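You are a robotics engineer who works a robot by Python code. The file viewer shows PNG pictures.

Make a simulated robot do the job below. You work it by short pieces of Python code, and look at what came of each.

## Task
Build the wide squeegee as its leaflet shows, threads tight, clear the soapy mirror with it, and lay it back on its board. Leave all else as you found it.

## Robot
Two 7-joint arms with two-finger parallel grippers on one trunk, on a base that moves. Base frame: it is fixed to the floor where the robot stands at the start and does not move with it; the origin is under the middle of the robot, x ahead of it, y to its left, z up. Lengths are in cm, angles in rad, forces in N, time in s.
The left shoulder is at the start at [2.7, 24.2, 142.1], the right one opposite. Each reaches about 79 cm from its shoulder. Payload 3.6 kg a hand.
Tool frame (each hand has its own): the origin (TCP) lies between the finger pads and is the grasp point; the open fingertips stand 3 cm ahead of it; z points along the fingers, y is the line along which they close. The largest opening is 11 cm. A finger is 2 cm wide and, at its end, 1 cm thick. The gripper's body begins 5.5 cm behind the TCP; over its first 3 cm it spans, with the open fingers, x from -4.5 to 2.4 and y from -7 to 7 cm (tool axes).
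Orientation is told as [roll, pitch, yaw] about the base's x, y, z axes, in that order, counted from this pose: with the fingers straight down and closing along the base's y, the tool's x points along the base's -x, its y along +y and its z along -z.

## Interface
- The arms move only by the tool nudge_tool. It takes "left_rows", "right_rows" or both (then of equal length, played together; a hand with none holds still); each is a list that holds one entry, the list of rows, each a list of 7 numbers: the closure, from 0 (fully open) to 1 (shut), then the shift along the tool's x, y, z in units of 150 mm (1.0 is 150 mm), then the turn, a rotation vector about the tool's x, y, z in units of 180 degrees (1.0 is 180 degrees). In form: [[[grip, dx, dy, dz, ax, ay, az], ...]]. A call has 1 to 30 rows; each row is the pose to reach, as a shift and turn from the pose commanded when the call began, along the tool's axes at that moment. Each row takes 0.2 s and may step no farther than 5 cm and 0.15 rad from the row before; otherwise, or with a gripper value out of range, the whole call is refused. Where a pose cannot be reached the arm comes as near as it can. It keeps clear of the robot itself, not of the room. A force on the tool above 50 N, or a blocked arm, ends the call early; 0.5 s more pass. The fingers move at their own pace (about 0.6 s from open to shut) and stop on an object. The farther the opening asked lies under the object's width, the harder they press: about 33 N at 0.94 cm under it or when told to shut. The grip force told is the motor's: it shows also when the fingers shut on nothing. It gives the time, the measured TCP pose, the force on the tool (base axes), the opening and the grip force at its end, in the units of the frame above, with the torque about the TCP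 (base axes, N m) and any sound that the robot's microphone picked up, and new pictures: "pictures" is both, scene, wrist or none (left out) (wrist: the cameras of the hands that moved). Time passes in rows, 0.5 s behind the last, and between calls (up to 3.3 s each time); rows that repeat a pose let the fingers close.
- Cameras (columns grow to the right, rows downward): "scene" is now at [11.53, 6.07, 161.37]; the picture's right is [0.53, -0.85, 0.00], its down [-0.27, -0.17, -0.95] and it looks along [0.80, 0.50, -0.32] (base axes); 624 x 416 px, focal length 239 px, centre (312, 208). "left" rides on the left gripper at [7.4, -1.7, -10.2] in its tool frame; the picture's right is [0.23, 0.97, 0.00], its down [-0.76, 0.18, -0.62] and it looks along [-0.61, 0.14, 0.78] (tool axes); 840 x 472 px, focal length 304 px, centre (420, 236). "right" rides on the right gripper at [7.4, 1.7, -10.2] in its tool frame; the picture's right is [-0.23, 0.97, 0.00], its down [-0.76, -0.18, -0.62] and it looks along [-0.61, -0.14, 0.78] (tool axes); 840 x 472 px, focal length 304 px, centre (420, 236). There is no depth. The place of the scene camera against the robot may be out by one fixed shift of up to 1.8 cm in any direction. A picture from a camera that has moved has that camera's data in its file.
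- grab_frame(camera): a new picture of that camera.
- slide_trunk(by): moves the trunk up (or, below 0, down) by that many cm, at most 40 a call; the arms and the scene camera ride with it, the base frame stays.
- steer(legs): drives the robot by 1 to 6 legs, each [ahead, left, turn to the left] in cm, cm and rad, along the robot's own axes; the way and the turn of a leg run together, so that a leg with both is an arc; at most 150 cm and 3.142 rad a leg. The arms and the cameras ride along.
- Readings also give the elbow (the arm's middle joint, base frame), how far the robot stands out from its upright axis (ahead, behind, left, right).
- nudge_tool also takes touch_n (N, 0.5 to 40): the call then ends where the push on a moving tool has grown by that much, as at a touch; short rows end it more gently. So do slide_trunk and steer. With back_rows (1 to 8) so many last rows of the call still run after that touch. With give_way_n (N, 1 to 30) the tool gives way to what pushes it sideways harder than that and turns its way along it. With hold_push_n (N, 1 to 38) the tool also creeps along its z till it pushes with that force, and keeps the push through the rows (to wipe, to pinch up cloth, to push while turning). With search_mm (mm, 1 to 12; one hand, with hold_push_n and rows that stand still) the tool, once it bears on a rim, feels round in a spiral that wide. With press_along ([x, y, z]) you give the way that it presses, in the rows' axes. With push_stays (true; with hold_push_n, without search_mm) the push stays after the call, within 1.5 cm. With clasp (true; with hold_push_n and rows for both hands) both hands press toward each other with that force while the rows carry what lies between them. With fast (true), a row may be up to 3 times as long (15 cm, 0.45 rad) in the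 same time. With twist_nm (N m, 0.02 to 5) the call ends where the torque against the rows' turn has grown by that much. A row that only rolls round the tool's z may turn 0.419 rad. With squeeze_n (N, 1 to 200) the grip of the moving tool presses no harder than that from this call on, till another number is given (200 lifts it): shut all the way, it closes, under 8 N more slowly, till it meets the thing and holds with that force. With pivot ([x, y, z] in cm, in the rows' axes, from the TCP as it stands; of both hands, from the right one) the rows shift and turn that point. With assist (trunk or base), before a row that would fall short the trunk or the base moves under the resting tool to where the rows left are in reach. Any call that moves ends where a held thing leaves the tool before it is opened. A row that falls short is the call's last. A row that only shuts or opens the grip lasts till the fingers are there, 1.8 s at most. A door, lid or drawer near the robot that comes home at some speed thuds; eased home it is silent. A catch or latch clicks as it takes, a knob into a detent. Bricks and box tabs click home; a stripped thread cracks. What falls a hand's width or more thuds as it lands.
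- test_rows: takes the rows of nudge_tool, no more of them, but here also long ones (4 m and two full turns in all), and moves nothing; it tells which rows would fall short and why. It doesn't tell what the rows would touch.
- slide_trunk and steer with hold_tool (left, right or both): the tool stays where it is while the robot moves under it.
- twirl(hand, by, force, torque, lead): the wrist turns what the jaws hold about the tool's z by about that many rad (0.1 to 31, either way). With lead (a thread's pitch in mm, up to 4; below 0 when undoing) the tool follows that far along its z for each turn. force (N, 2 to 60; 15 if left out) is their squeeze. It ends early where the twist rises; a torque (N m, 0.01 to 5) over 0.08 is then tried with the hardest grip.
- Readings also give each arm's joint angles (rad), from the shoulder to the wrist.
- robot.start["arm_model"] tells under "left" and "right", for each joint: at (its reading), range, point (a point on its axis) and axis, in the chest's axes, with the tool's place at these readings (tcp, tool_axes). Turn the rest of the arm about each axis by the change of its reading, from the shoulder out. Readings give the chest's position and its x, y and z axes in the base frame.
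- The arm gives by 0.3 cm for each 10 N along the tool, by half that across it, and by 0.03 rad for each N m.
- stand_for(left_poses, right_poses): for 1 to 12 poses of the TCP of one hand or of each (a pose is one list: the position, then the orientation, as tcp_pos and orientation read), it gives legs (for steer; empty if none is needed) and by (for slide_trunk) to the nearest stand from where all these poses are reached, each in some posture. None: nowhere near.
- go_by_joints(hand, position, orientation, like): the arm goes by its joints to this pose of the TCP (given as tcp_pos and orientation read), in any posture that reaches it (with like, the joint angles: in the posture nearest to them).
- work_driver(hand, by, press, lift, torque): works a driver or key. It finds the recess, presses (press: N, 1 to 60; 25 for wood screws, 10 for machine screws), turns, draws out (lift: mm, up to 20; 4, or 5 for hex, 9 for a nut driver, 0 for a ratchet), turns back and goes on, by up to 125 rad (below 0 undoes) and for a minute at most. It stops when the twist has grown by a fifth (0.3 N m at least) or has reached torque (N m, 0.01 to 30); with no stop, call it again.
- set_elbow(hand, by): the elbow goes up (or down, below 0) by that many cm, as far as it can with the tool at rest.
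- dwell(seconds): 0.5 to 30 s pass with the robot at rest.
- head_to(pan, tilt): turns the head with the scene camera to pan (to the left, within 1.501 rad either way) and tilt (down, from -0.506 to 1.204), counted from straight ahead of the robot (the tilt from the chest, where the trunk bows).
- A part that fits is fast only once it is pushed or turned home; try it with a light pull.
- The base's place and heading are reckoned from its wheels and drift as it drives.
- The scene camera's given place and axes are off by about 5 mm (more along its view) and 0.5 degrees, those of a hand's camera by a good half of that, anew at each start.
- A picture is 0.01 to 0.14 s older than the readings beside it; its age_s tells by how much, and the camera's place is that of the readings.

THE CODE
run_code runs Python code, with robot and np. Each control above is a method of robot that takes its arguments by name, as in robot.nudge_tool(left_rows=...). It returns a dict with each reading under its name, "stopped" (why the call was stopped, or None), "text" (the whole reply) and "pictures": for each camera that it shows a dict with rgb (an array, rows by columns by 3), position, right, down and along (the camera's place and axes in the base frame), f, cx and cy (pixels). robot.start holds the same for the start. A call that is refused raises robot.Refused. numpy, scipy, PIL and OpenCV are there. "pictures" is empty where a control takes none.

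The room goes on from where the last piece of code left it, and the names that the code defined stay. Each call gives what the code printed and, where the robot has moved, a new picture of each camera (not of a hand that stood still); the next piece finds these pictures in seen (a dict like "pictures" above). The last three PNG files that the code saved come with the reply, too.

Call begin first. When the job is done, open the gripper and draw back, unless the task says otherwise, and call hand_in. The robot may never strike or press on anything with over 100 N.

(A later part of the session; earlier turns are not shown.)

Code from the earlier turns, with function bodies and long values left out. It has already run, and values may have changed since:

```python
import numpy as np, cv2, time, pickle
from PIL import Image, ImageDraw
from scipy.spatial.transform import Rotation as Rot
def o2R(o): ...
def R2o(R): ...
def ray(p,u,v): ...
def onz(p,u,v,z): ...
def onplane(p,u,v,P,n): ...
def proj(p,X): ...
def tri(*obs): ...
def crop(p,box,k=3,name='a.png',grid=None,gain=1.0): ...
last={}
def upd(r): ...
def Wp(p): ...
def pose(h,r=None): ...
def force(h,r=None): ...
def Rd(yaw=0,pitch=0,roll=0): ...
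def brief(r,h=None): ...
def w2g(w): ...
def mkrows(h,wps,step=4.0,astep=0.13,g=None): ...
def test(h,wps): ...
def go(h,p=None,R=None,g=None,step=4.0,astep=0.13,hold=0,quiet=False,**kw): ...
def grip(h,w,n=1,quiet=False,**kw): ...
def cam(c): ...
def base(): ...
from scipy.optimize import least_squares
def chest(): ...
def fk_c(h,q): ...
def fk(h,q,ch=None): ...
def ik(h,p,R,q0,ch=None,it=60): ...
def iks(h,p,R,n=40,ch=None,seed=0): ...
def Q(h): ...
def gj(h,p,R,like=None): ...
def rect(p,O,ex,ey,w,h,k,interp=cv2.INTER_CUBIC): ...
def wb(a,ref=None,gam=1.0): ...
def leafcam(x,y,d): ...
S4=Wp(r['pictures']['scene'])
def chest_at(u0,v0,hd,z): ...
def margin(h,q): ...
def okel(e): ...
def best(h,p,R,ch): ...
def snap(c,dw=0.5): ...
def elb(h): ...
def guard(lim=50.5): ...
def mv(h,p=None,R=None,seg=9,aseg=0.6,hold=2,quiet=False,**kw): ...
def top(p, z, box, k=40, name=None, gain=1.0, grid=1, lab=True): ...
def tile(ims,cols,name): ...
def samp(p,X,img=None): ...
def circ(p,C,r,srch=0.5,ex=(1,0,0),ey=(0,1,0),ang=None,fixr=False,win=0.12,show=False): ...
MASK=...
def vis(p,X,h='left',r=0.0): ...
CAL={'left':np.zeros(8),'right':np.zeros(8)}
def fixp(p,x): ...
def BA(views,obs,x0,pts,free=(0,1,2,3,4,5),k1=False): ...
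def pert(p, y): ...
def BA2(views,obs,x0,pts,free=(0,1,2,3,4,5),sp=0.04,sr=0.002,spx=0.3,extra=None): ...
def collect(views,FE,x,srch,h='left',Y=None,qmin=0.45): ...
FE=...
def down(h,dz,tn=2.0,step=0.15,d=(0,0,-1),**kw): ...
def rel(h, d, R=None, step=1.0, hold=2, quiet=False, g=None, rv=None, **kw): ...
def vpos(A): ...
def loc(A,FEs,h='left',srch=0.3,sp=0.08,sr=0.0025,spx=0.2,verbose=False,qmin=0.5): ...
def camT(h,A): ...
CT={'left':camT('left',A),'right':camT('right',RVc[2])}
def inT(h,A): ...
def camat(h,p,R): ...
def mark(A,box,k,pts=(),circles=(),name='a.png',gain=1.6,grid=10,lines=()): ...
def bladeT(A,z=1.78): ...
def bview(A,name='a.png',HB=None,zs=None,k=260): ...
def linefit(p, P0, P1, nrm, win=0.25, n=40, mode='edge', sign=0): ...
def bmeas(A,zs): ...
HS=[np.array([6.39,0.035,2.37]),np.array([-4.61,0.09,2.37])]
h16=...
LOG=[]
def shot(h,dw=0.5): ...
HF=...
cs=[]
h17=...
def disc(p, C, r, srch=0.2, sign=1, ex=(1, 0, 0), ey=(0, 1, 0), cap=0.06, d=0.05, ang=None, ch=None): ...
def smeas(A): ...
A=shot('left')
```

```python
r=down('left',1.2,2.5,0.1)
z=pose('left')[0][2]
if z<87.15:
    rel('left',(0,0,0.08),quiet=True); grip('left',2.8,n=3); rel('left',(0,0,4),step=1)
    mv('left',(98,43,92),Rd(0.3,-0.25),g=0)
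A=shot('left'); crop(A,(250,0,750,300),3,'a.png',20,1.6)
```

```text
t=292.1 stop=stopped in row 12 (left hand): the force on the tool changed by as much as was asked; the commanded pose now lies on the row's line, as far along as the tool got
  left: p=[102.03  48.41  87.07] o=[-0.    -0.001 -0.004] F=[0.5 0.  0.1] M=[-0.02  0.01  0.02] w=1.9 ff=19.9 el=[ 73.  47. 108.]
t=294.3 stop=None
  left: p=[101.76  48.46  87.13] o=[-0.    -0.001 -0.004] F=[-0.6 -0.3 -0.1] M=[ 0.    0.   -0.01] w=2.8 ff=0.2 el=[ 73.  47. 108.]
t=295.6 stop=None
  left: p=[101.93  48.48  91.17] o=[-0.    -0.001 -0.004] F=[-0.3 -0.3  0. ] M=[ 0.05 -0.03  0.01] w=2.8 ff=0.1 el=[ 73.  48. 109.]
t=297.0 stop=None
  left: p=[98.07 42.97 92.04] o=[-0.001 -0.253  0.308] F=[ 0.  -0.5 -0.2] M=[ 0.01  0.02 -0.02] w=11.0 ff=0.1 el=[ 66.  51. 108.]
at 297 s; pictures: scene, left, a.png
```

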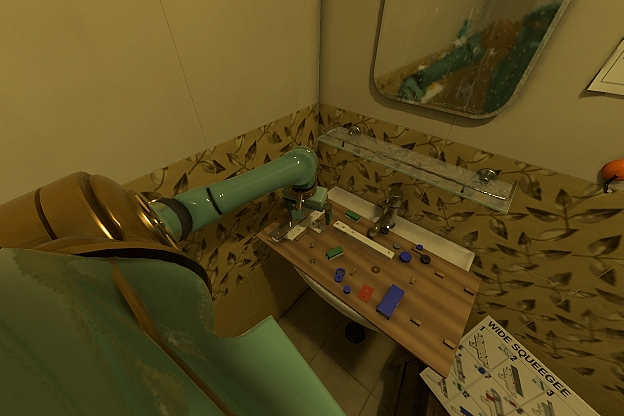

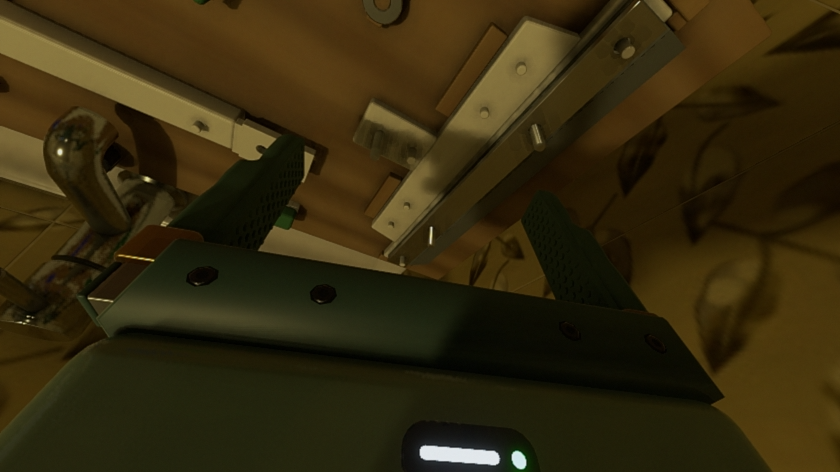

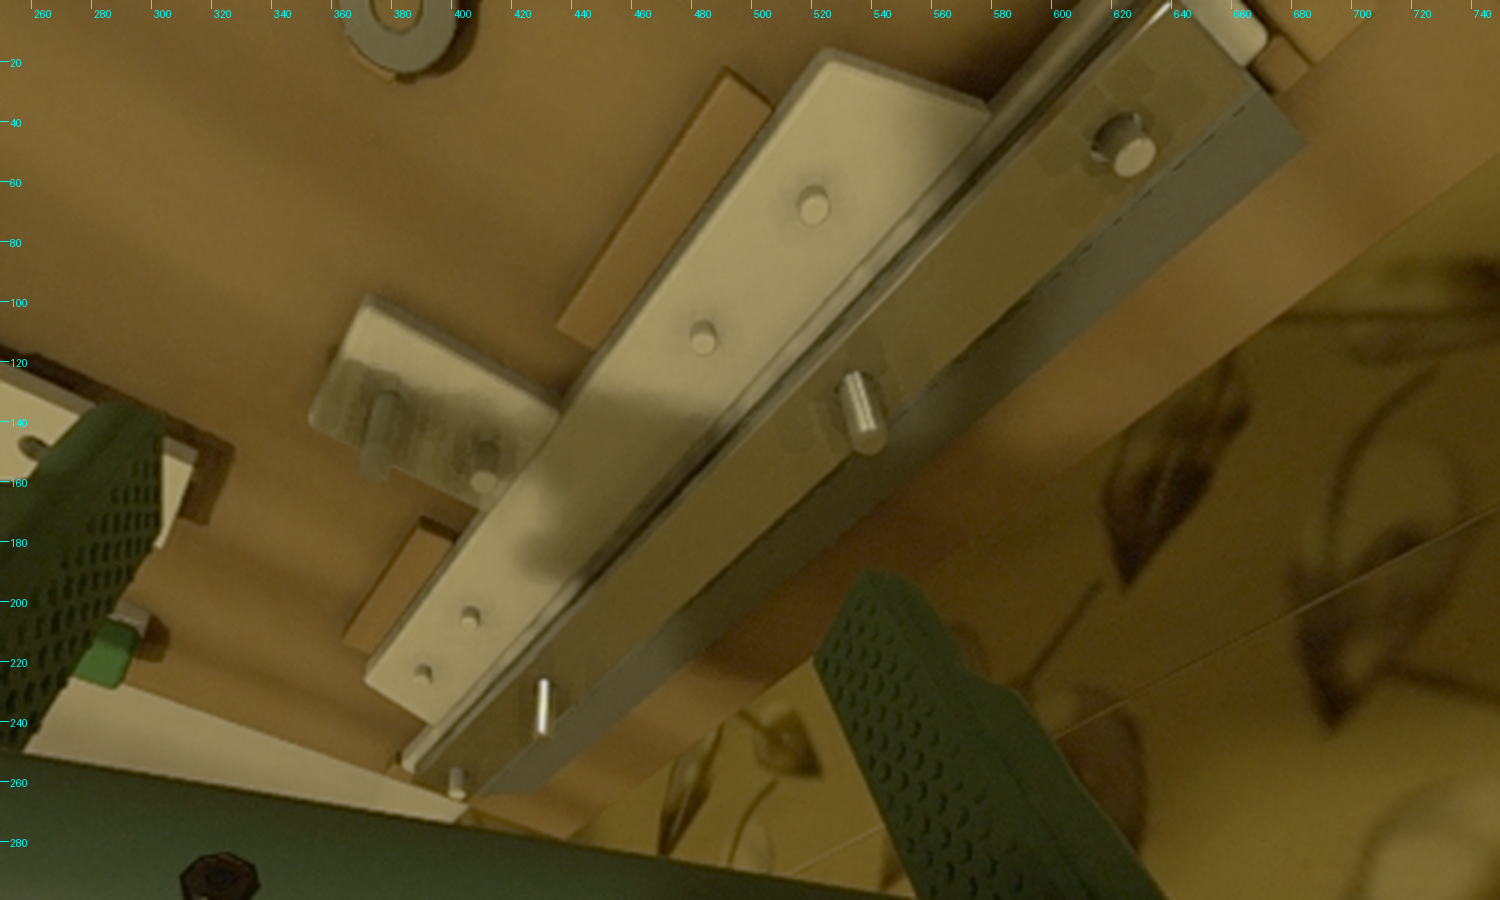

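```python
for k in('s1','s2','s3','s4'): FE.pop(k)
HV2=[A]
for p,R in [((96,46,90.5),Rd(0.0,0.0)),((101,46,90.5),Rd(0.0,-0.05)),((106,45,91),Rd(0.0,-0.2)),((105,46,91),Rd(0.8,-0.1)),((99,46,91),Rd(1.3,-0.1)),((100,44,91),Rd(-0.5,-0.1))]:
    r=mv('left',p,R,quiet=True); HV2.append(shot('left')); print(elb('left').round())
    if r['stopped']: break
HF={'TS':((101.0,41.08,85.93),0.215),'TP':((101.0,43.38,84.7),0.28),'q1':((93.5,45.48,84.05),0.2),'q2':((96.5,45.48,84.05),0.2),'q3':((105.5,45.48,84.05),0.2),'q4':((108.5,45.48,84.05),0.2),
'S1':((95.5,48.39,85.9),0.215),'S2':((106.5,48.37,85.9),0.215),'P1':((90.4,48.39,85.05),0.28),'P2':((111.6,48.37,85.05),0.28)}
def sheet(views,F,name,k=70,half=0.75,fits=None,h='left'):
    ims=[]
    for i,p in enumerate(views):
        for n,(C,r) in F.items():
            C=np.array(C,float); a=rect(p,C+[half,half,0],(0,-1,0),(-1,0,0),2*half,2*half,k)
            if not vis(p,C,h): a=a*0
            a=np.clip(255*(a/max(40,np.percentile(a,99.5)))**0.8,0,255).astype(np.uint8); im=Image.fromarray(a); d=ImageDraw.Draw(im); d.text((2,2),f'{i}{n}',fill='cyan')
            c=C if not fits or (i,n) not in fits else fits[(i,n)]
            col='lime' if fits and (i,n) in fits else 'red'
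            for t in np.linspace(0,6.283,13): 
                x,y=(half-(c[1]-C[1])+r*np.cos(t))*k,(half-(c[0]-C[0])+r*np.sin(t))*k; d.ellipse([x-.6,y-.6,x+.6,y+.6],fill=col)
            ims.append(im)
    return tile(ims,len(F),name)
sheet(HV2,HF,'a.png',k=100)
```

```text
elbow [ 66.  51. 108.] -> [ 66.  42. 100.] 
[ 68.  44. 102.]
[ 72.  43. 103.]
[ 74.  42. 104.]
[ 76.  39. 104.]
[ 73.  34. 100.]
[ 71.  42. 102.]
at 314 s; pictures: scene, left, a.png
```

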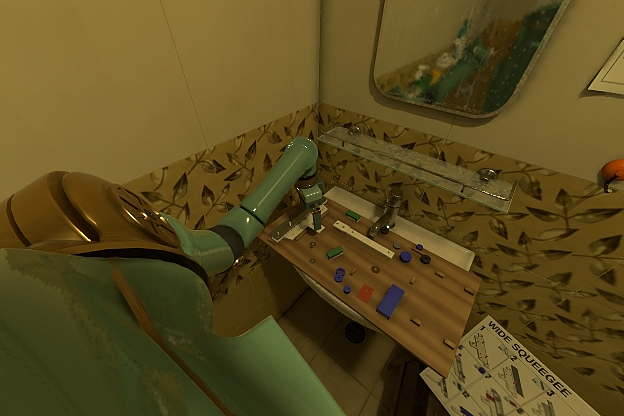

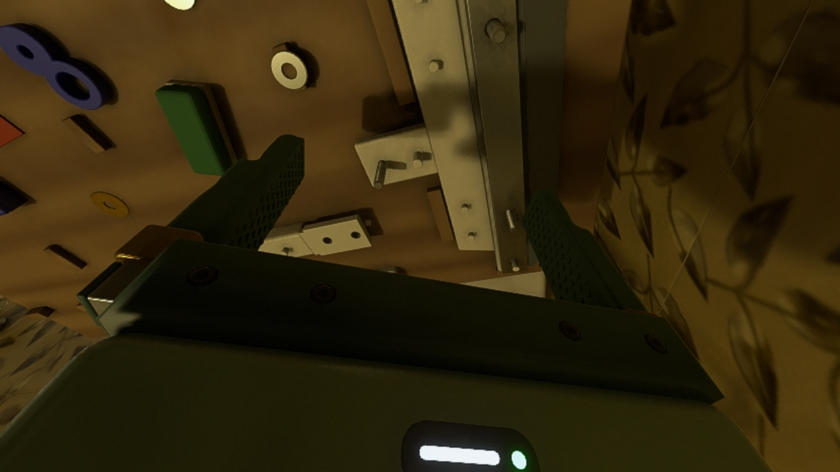

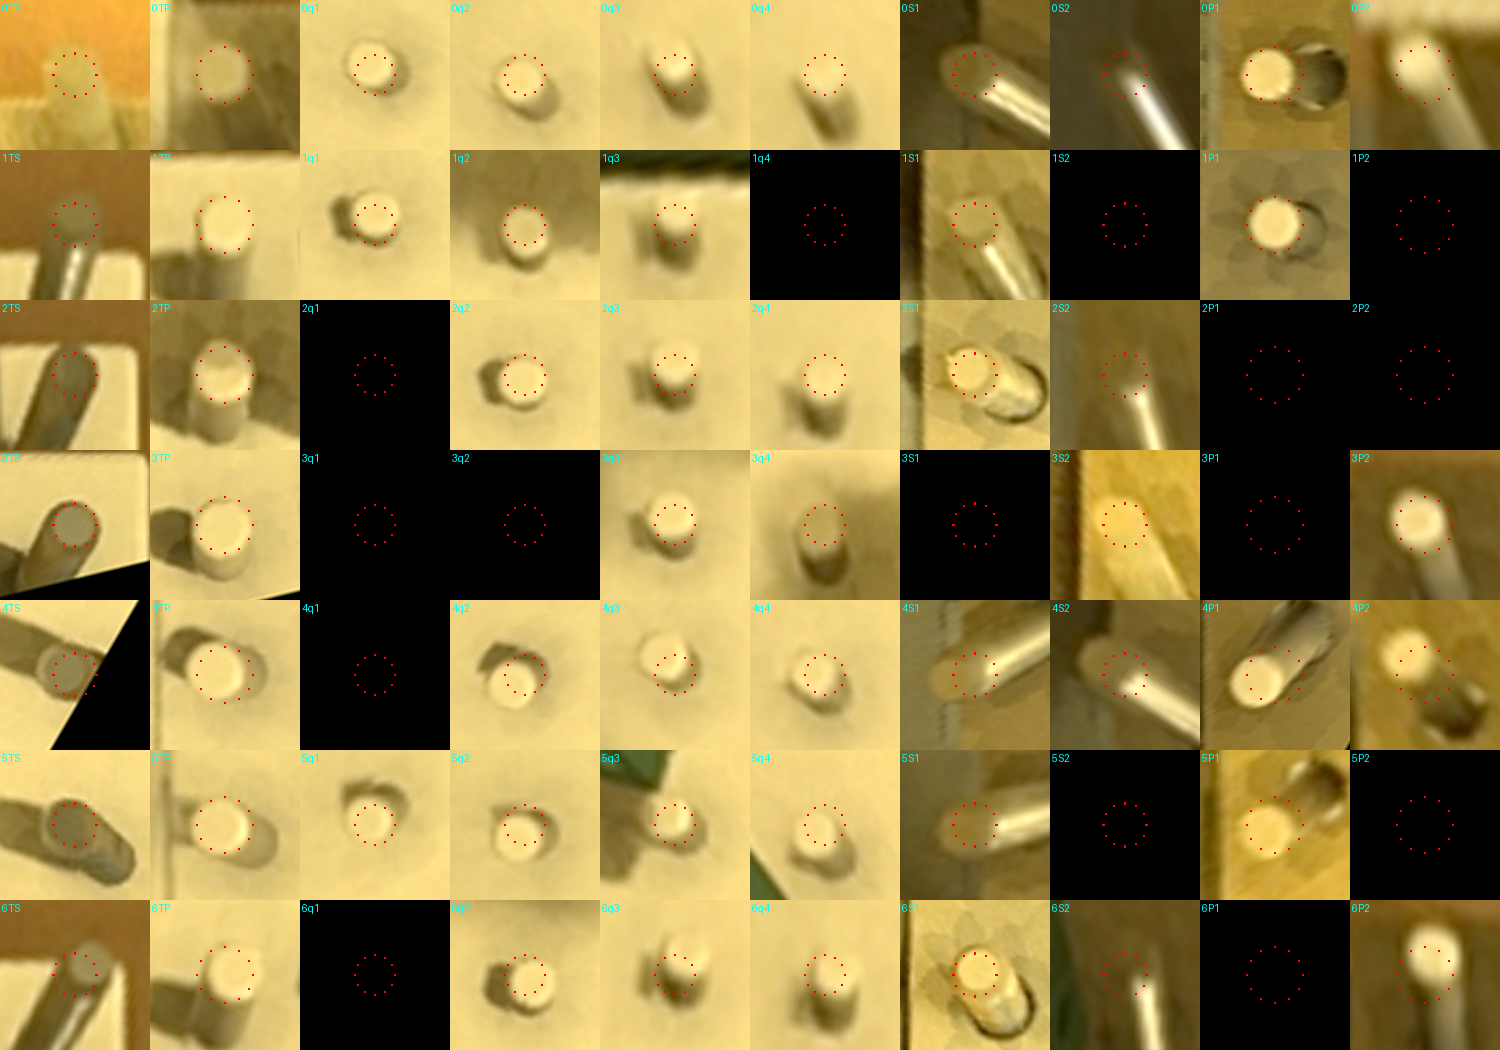

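```python
HF.update(q1=((93.58,45.48,84.05),0.215),q2=((96.45,45.48,84.05),0.215),q3=((105.56,45.48,84.05),0.215),q4=((108.45,45.48,84.05),0.215),P1=((90.4,48.39,85.08),0.25),P2=((111.6,48.37,85.08),0.25),TP=((101.0,43.38,84.7),0.27))
def hobs(views,F,srch,Yh=None,qmin=0.55,h='left',skip=()):
    OB=[];fits={}
    for i,p in enumerate(views):
        if Yh and i in Yh: p=pert(p,Yh[i])
        for k,(C,r) in F.items():
            if k not in skip and vis(p,C,h,r+0.1):
                f=disc(p,C,r,srch,cap=0.02,d=0.06)
                if f['q']>qmin: OB.append((k,i,f['uv'],f)); fits[(i,k)]=f['C']
    return OB,fits
Yh=None; xl=CAL['left']
for it in range(3):
    OBh,fits=hobs(HV2,HF,0.2 if it==0 else 0.08,Yh,skip=('S2',) if it else ('S2','S1','TS'),qmin=0.6)
    ks=set(o[0] for o in OBh); P={k:np.array(HF[k][0],float) for k in ks}
    def ex(P):
        g=lambda k:P.get(k,np.array(HF[k][0]))
        zq=np.array([g(k)[2] for k in('q1','q2','q3','q4')])
        return np.r_[(zq-zq.mean())/0.01,(g('P1')[2]-g('P2')[2])/0.01,(g('TS')[2]-g('S1')[2])/0.05,np.concatenate([(P[k]-np.array(HF[k][0]))/0.3 for k in sorted(P)])]
    Bh=BA2(HV2,OBh,xl,P,free=(),sp=0.07,extra=ex); Yh=Bh['Y']
    for k in P: HF[k]=(Bh['P'][k],HF[k][1])
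    print(len(OBh),np.median(np.linalg.norm(Bh['r'],axis=1)))
for k in sorted(P): print(k,Bh['P'][k],Bh['sdP'][k],sum(o[0]==k for o in OBh))
for i in Yh: print(i,Yh[i][:3],Yh[i][3:]*1000)
HVc=[pert(p,Yh[i]) for i,p in enumerate(HV2)]
OBh,fits=hobs(HVc,HF,0.06,qmin=0.6)
sheet(HVc,HF,'a.png',k=100,fits=fits)
```

```text
35 0.1854567500940508
43 0.24616836961137661
41 0.2103327132157314
P1 [90.398 48.362 85.23 ] [0.033 0.04  0.066] 4
P2 [111.526  48.327  85.231] [0.079 0.042 0.067] 4
S1 [95.477 48.419 86.139] [0.032 0.04  0.079] 3
TP [100.966  43.362  84.767] [0.038 0.029 0.067] 7
TS [100.943  41.14   86.177] [0.044 0.031 0.074] 3
q1 [93.573 45.463 84.16 ] [0.029 0.033 0.067] 3
q2 [96.375 45.475 84.157] [0.029 0.031 0.067] 6
q3 [105.558  45.445  84.158] [0.054 0.032 0.067] 5
q4 [108.326  45.469  84.162] [0.063 0.032 0.067] 6
0 [0.003 0.005 0.005] [ 0.429 -1.098 -0.559]
1 [0.009 0.018 0.011] [ 0.    -0.082 -0.061]
2 [-0.043 -0.012  0.055] [ 0.058 -0.35  -0.028]
3 [ 0.068 -0.02  -0.015] [-0.328  0.054  0.045]
4 [-0.059 -0.036 -0.062] [-0.801  0.819  0.318]
5 [ 0.012 -0.024  0.037] [-0.242  1.375 -1.173]
6 [ 0.014  0.08  -0.05 ] [1.29  0.525 1.772]
at 314 s; pictures: a.png
```

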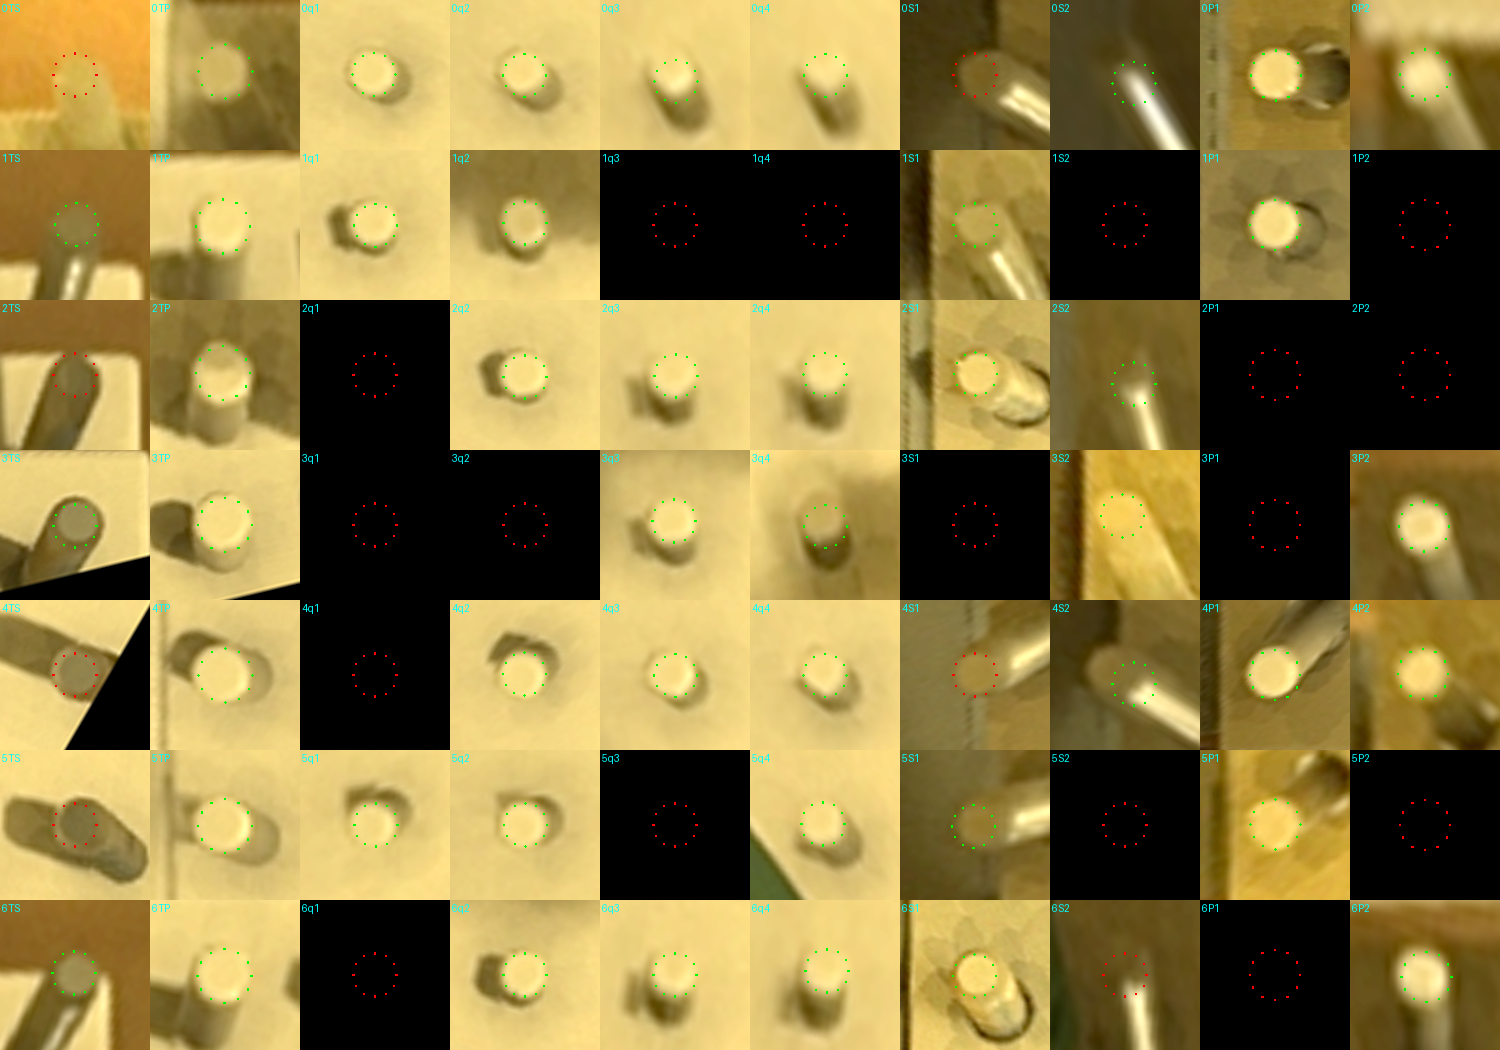

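```python
def headmap(uc=100.96,v0=48.38,yaw=-0.0015,dz=0):
    F={}
    for k,(a,b,z,r) in dict(S1=(-5.49,0,86.14,.215),S2=(5.49,0,86.14,.215),P1=(-10.56,-0.03,85.23,.25),P2=(10.56,-0.03,85.23,.25),q1=(-7.38,-2.92,84.16,.215),q2=(-4.59,-2.92,84.16,.215),q3=(4.59,-2.92,84.16,.215),q4=(7.38,-2.92,84.16,.215),TP=(0,-5.01,84.77,.27),TS=(0,-7.28,86.16,.215)).items():
        F[k]=(np.array([uc+a*np.cos(yaw)-b*np.sin(yaw),v0+a*np.sin(yaw)+b*np.cos(yaw),z+dz]),r)
    return F
HF=headmap()
mv('left',(98,42,95),Rd(0),quiet=True)
SH=[]
for p,R in [((92,-16,108),Rd(0.5,-0.9)),((98,-6,112),Rd(0.6,-0.7)),((92,2,116),Rd(0.5,-0.6))]:
    r=mv('right',p,R); SH.append(shot('right'))
for i in range(3): crop(SH[i],(240,0,840,300),2.5,f'v{i}.png',20,1.3)
```

```text
t=318.1 stop=None
  right: p=[ 91.84 -16.17 108.07] o=[ 0.002 -0.898  0.497] F=[-0.   0.5  0. ] M=[-0.02 -0.02 -0.03] w=11.02 ff=0.0 el=[ 63. -47. 114.]
t=320.9 stop=None
  right: p=[ 98.09  -5.97 111.97] o=[-0.003 -0.696  0.593] F=[-0.6  0.1  0.5] M=[ 0.02 -0.02  0.01] w=11.02 ff=0.0 el=[ 75. -37. 118.]
t=323.5 stop=None
  right: p=[ 91.91   2.17 116.21] o=[-0.    -0.601  0.501] F=[0.5 0.4 0.2] M=[-0.02  0.02 -0.01] w=11.02 ff=0.0 el=[ 79. -30. 124.]
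at 324 s; pictures: scene, right, left, v0.png, v1.png, v2.png
```

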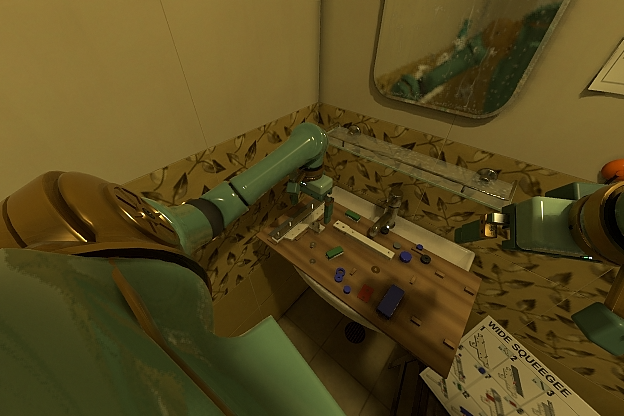

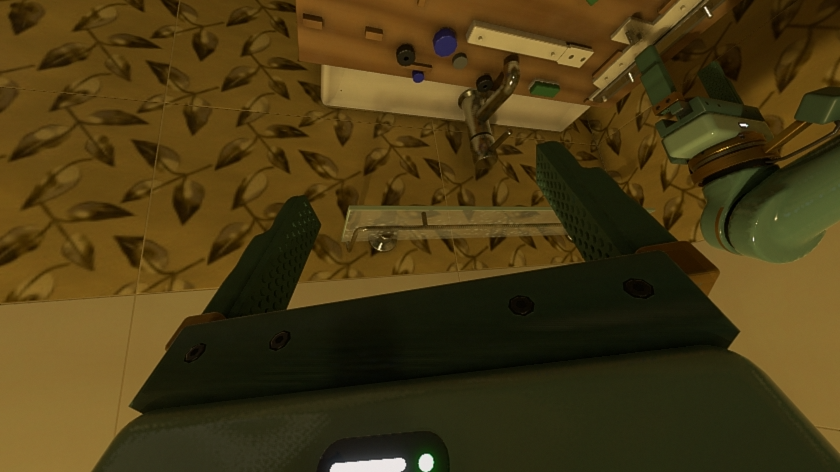

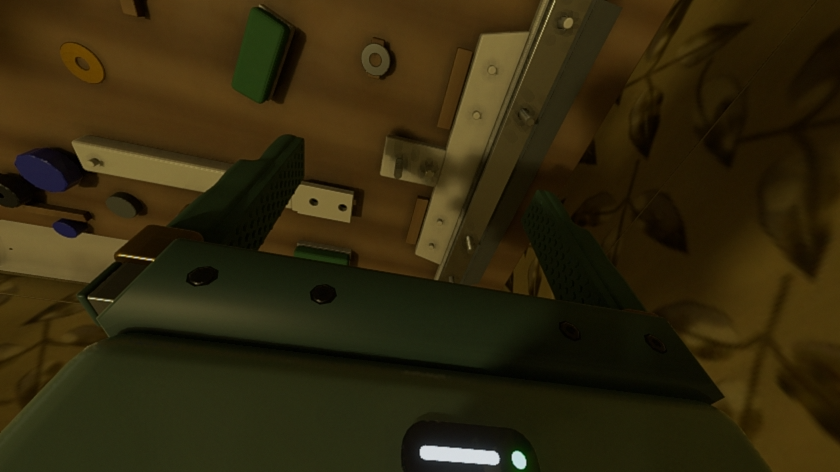

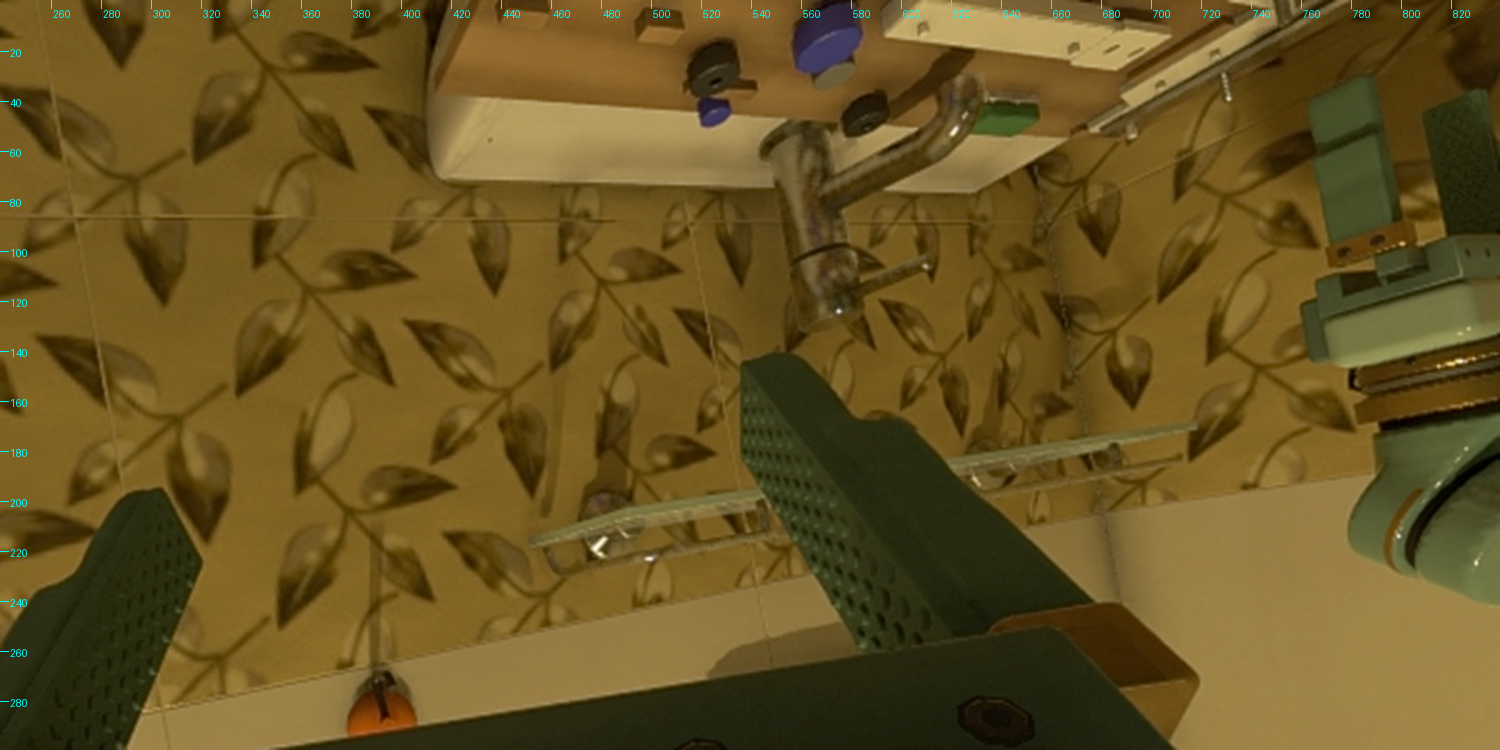

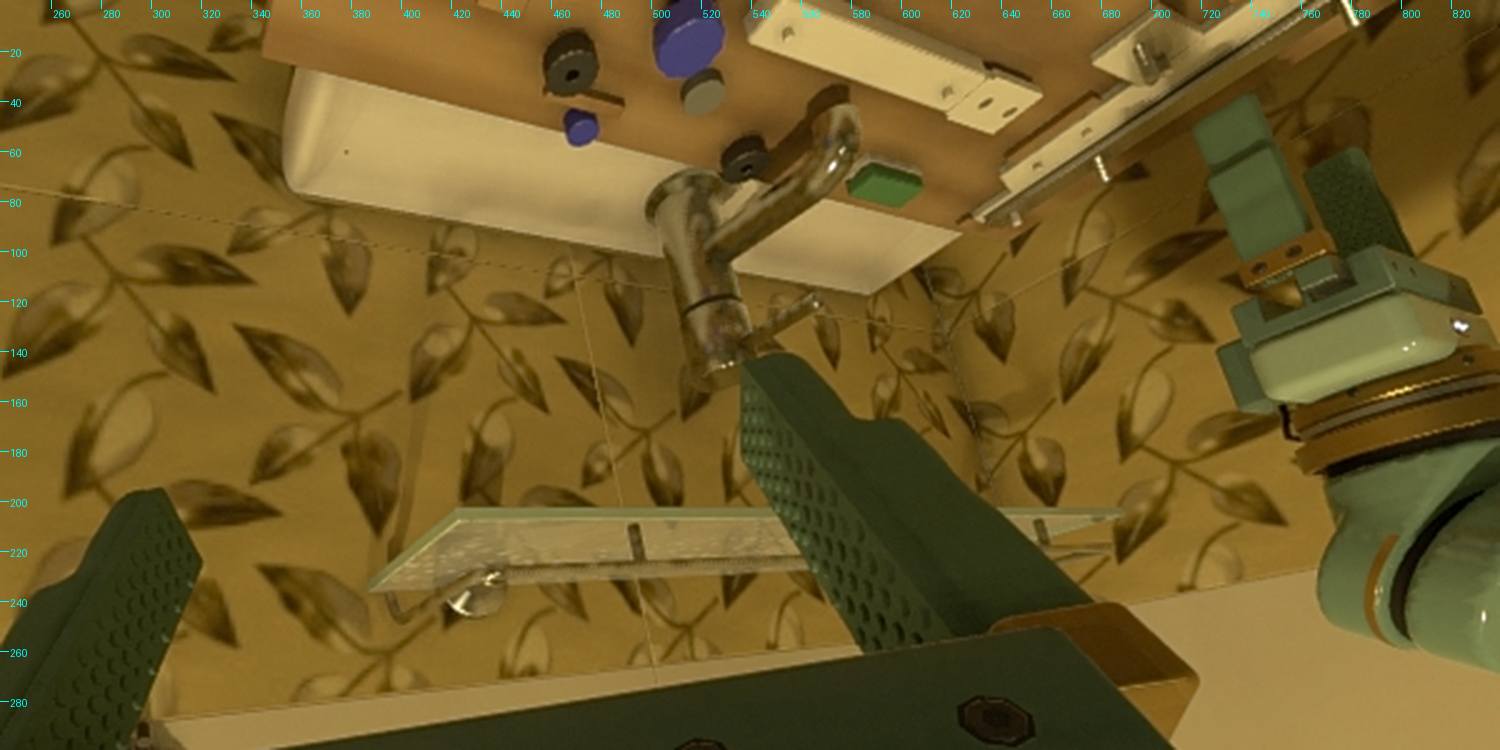

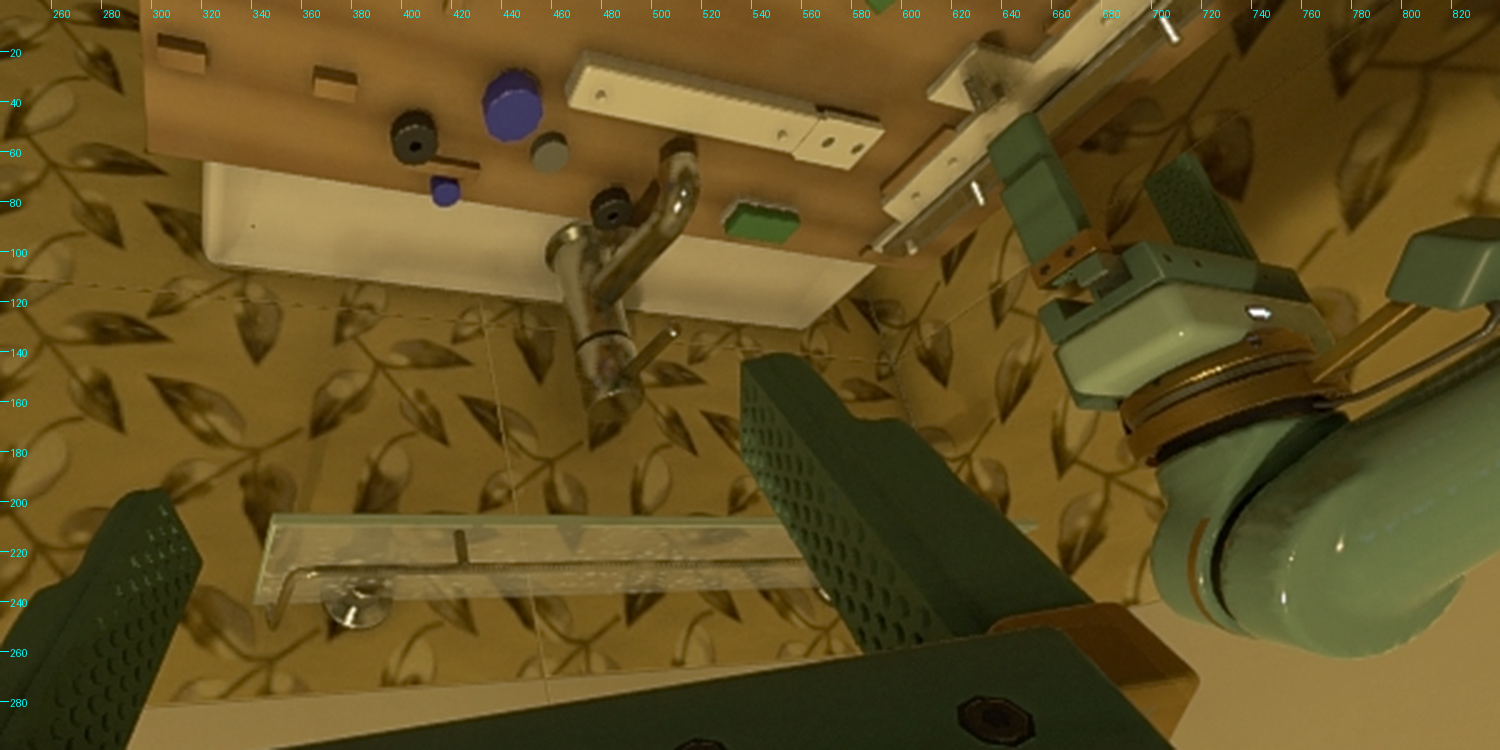

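```python
print('shelf FR',tri((SH[0],490,203),(SH[1],423,204.5),(SH[2],348,207)))
print('shelf FL',tri((SH[0],718,169),(SH[1],689,204),(SH[2],655,209)))
print('shelf BR',tri((SH[0],451,217),(SH[1],387,235),(SH[2],341,240)))
print('lever tip',tri((SH[0],611,104),(SH[1],566,120),(SH[2],509,132)))
print('tap top',tri((SH[0],571,125),(SH[2],485,162)))
p,R=pose('left'); print(p)
for nm,i,u,v in [('wrist bulge',1,766,228),('wrist bulge',2,700,220),('ring',1,758,182),('ring',2,688,167),('body',1,726,140),('body',2,656,127),('top',2,780,262)]:
    o,d=ray(SH[i],u,v); n=np.cross(d,[0,0,1]); n/=np.linalg.norm(n); t=((p-o)[:2]@d[:2])/(d[:2]@d[:2]); print(nm,'radius',round(abs((p-o)@n),2),'height above tcp',round((o+t*d)[2]-p[2],1))
print('wall', tri((SH[0],392,282),(S4,484,188)))
```

```text
shelf FR (array([112.792,   1.822, 105.822]), [0.11, 0.09, 0.07])
shelf FL (array([112.812,  51.938, 105.99 ]), [0.13, 0.07, 0.08])
shelf BR (array([123.99 ,   1.763, 106.021]), [0.16, 0.01, 0.15])
lever tip (array([112.26 ,  26.04 ,  93.677]), [0.08, 0.12, 0.06])
tap top (array([120.284,  26.579,  93.671]), [0.04, 0.04])
[98.041 42.165 94.97 ]
wrist bulge radius 4.26 height above tcp 17.8
wrist bulge radius 4.19 height above tcp 17.3
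ring radius 3.47 height above tcp 12.3
ring radius 3.21 height above tcp 10.8
body radius 4.65 height above tcp 6.0
body radius 4.4 height above tcp 4.3
top radius 0.06 height above tcp 23.4
wall (array([128.506,  -9.093, 115.156]), [0.58, 0.58])
at 324 s; pictures: none, as the robot has not moved
```

```python
h18=r'''
def hloc(A,F=None,h='left',srch=0.3,use=None,verbose=True,sp=0.08,sr=0.0025,qmin=0.62,hide=None):
    F=F or HF
    ks=[k for k in F if (use is None or k in use) and k not in('S2','S1','TS') and vis(A,F[k][0],h,0.3) and not (hide and hide(A,F[k][0]))]
    if not ks: print('   no head features'); return A,[]
    a=np.linspace(0,2*np.pi,24,endpoint=False); D=np.c_[np.cos(a),np.sin(a),0*a]
    g=np.arange(-srch,srch+1e-6,0.03); G=np.stack(np.meshgrid(g,g,[0],indexing='ij'),-1)[:,:,0]; sc=0
    for k in ks:
        C,r=F[k]; X=C+G[:,:,None,:]; sc=sc+np.tanh((samp(A,X+D*(r-.06))-samp(A,X+D*(r+.06))).mean(-1)/0.02).mean(-1)
    i,j=np.unravel_index(sc.argmax(),sc.shape); obs=[]
    for k in ks:
        f=disc(A,F[k][0]+G[i,j],F[k][1],0.12,cap=0.02,d=0.06)
        if f['q']>qmin: obs.append((k,F[k][0],f['uv']))
    if not obs: print('   no head fits'); return A,[]
    X=np.array([o[1] for o in obs]); U=np.array([o[2] for o in obs]); sg=np.r_[[sp]*3,[sr]*3]
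    s=least_squares(lambda y:np.r_[((proj(pert(A,y),X)-U)/0.35).ravel(),y/sg],np.zeros(6),loss='soft_l1',f_scale=1.5,x_scale=sg)
    q=pert(A,s.x); q['tp']=A['tp']+s.x[:3]; q['tR']=Rot.from_rotvec(s.x[3:]).as_matrix()@A['tR']
    if verbose: print('   hloc',[(o[0],round(float(np.linalg.norm(proj(q,o[1])-o[2])),1)) for o in obs],s.x[:3].round(2),(s.x[3:]*1000).round(1))
    return q,[o[0] for o in obs]
def fmask(h,w):
    c=CT[h]; P=[]
    for sgn in(-1,1):
        pts=np.array([(x,sgn*(w/2+y),z) for x in(-1.05,1.05) for y,z in[(0,3),(1.0,3),(1.3,0),(1.9,-0.1),(2.2,-4.5),(0,-4.5)]])
        P.append(cv2.convexHull(proj(c,pts).astype(np.int32))[:,0])
    return P
BODY={'left':np.array([(0,472),(0,430),(90,320),(178,236),(665,314),(730,400),(840,450),(840,472)],np.int32),'right':np.array([(0,472),(125,405),(180,322),(665,246),(745,330),(840,400),(840,472)],np.int32)}
def vis(p,X,h='left',r=0.0):
    X=np.array(X,float)
    if (X-p['position'])@p['along']<3: return False
    polys=[MASK[h]] if p.get('w',11)>10.5 else fmask(h,p['w'])+[BODY[h]]
    for d in ([(r,0,0),(-r,0,0),(0,r,0),(0,-r,0)] if r else [(0,0,0)]):
        u,v=proj(p,X+np.array(d))
        if not(2<u<838 and 2<v<470) or any(cv2.pointPolygonTest(m,(float(u),float(v)),False)>=0 for m in polys): return False
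    return True
def toT(A,X): return A['tR'].T@(np.array(X,float)-A['tp'])
def toW(A,x): return A['tp']+A['tR']@np.array(x,float)
'''
open('h18.py','w').write(h18); exec(h18)
mv('right',(86,-20,110),Rd(0.3,-0.5),quiet=True)
mv('left',(94.78,38.4,88.3),Rd(0),g=w2g(3.0))
A=shot('left'); f=circ(A,FE['wB'][0],0.9,srch=0.3); print(f); print(toT(A,f['C']))
mark(A,(300,60,560,260),5,circles=[(f['C'],f['r'],'red')])
```

```text
t=329.5 stop=None
  left: p=[94.83 38.33 88.41] o=[-0.002  0.002  0.002] F=[ 0.7 -0.7  0.1] M=[0.05 0.01 0.01] w=6.77 ff=0.2 el=[ 67.  45. 102.]
{'C': array([94.82 , 38.414, 83.707]), 'r': np.float64(0.9132606466125845), 'q': 0.7708333333333334, 'uv': array([421.896, 169.218]), 'e': 0.34086501598358154}
[-0.063  0.117  4.702]
at 331 s; pictures: scene, right, left, a.png
```

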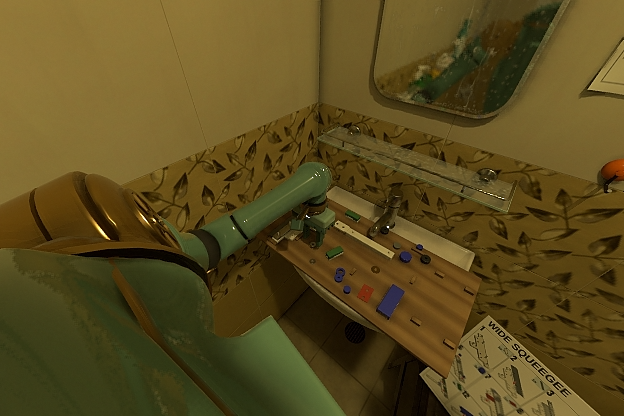

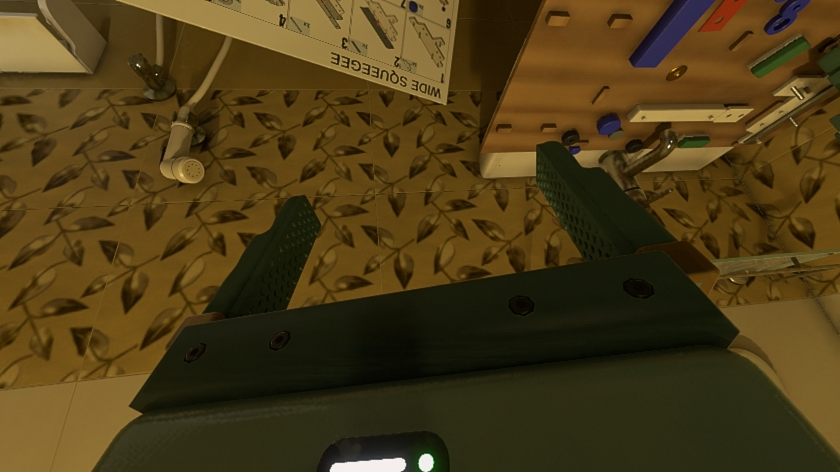

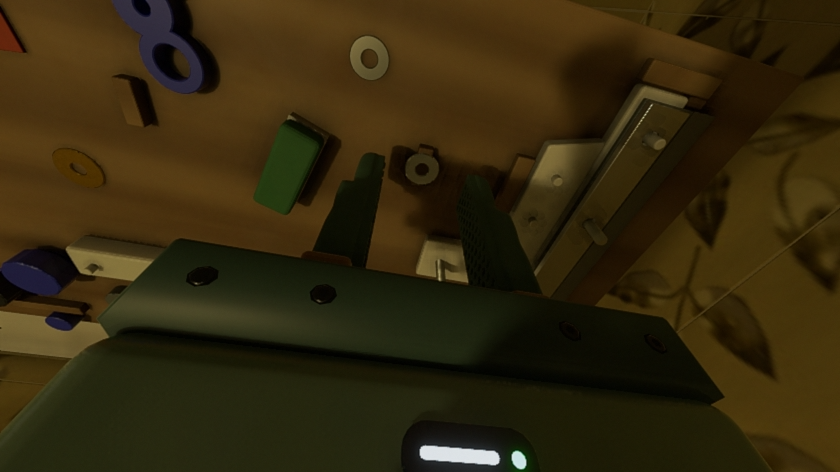

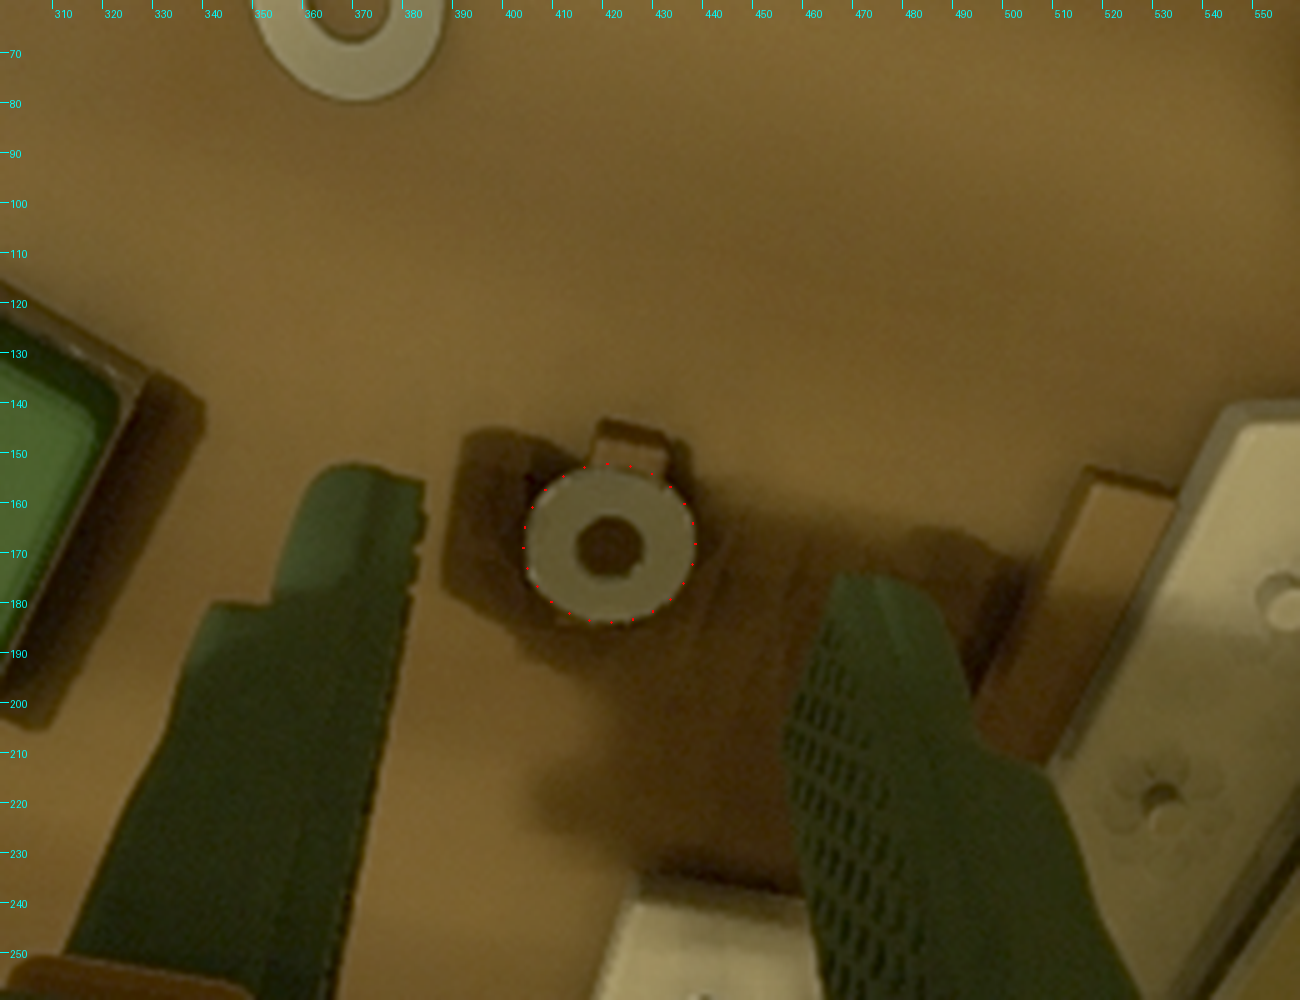

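```python
grip('left',2.8,quiet=True)
rel('left',(0.05,0.06,-2.1),step=0.3,touch_n=3)
A=shot('left'); f=circ(A,FE['wB'][0],0.9,srch=0.3); print(toT(A,f['C']),f['r'],f['q']); zt=toT(A,f['C'])[2]
grip('left',0,squeeze_n=12)
rel('left',(0,0,3),step=0.5)
A=shot('left'); T=inT('left',A)
f=circ(T,(0,0.05,zt),0.9,srch=0.25); g=circ(T,f['C'],0.35,srch=0.1); print(f,g)
mark(T,(370,130,480,240),9,circles=[(f['C'],f['r'],'red'),(g['C'],g['r'],'red')],gain=2)
```

```text
t=333.4 stop=None
  left: p=[95.01 38.47 86.23] o=[-0.002  0.004  0.002] F=[-0.   0.8 -0.7] M=[ 0.02 -0.01  0.03] w=2.76 ff=0.1 el=[ 67.  44. 102.]
[ 0.155 -0.011  2.533] 0.9171711863947313 0.875
t=335.4 stop=None
  left: p=[94.99 38.49 86.21] o=[ 0.003 -0.002  0.002] F=[ 0.1 -0.7  0.3] M=[ 0.06  0.01 -0.02] w=1.74 ff=10.1 el=[ 67.  44. 101.]
t=337.1 stop=None
  left: p=[94.79 38.39 89.2 ] o=[ 0.005 -0.002 -0.   ] F=[-0.1  0.4 -0.8] M=[ 0.04 -0.    0.  ] w=1.74 ff=10.2 el=[ 67.  45. 102.]
{'C': array([0.007, 0.054, 2.533]), 'r': np.float64(0.9425889154366809), 'q': 0.4583333333333333, 'uv': array([422.429, 187.089]), 'e': 0.2075750231742859} {'C': array([-0.025,  0.119,  2.533]), 'r': np.float64(0.3596455471332722), 'q': 0.5625, 'uv': array([423.603, 187.947]), 'e': 0.2010357826948166}
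at 338 s; pictures: scene, left, a.png
```

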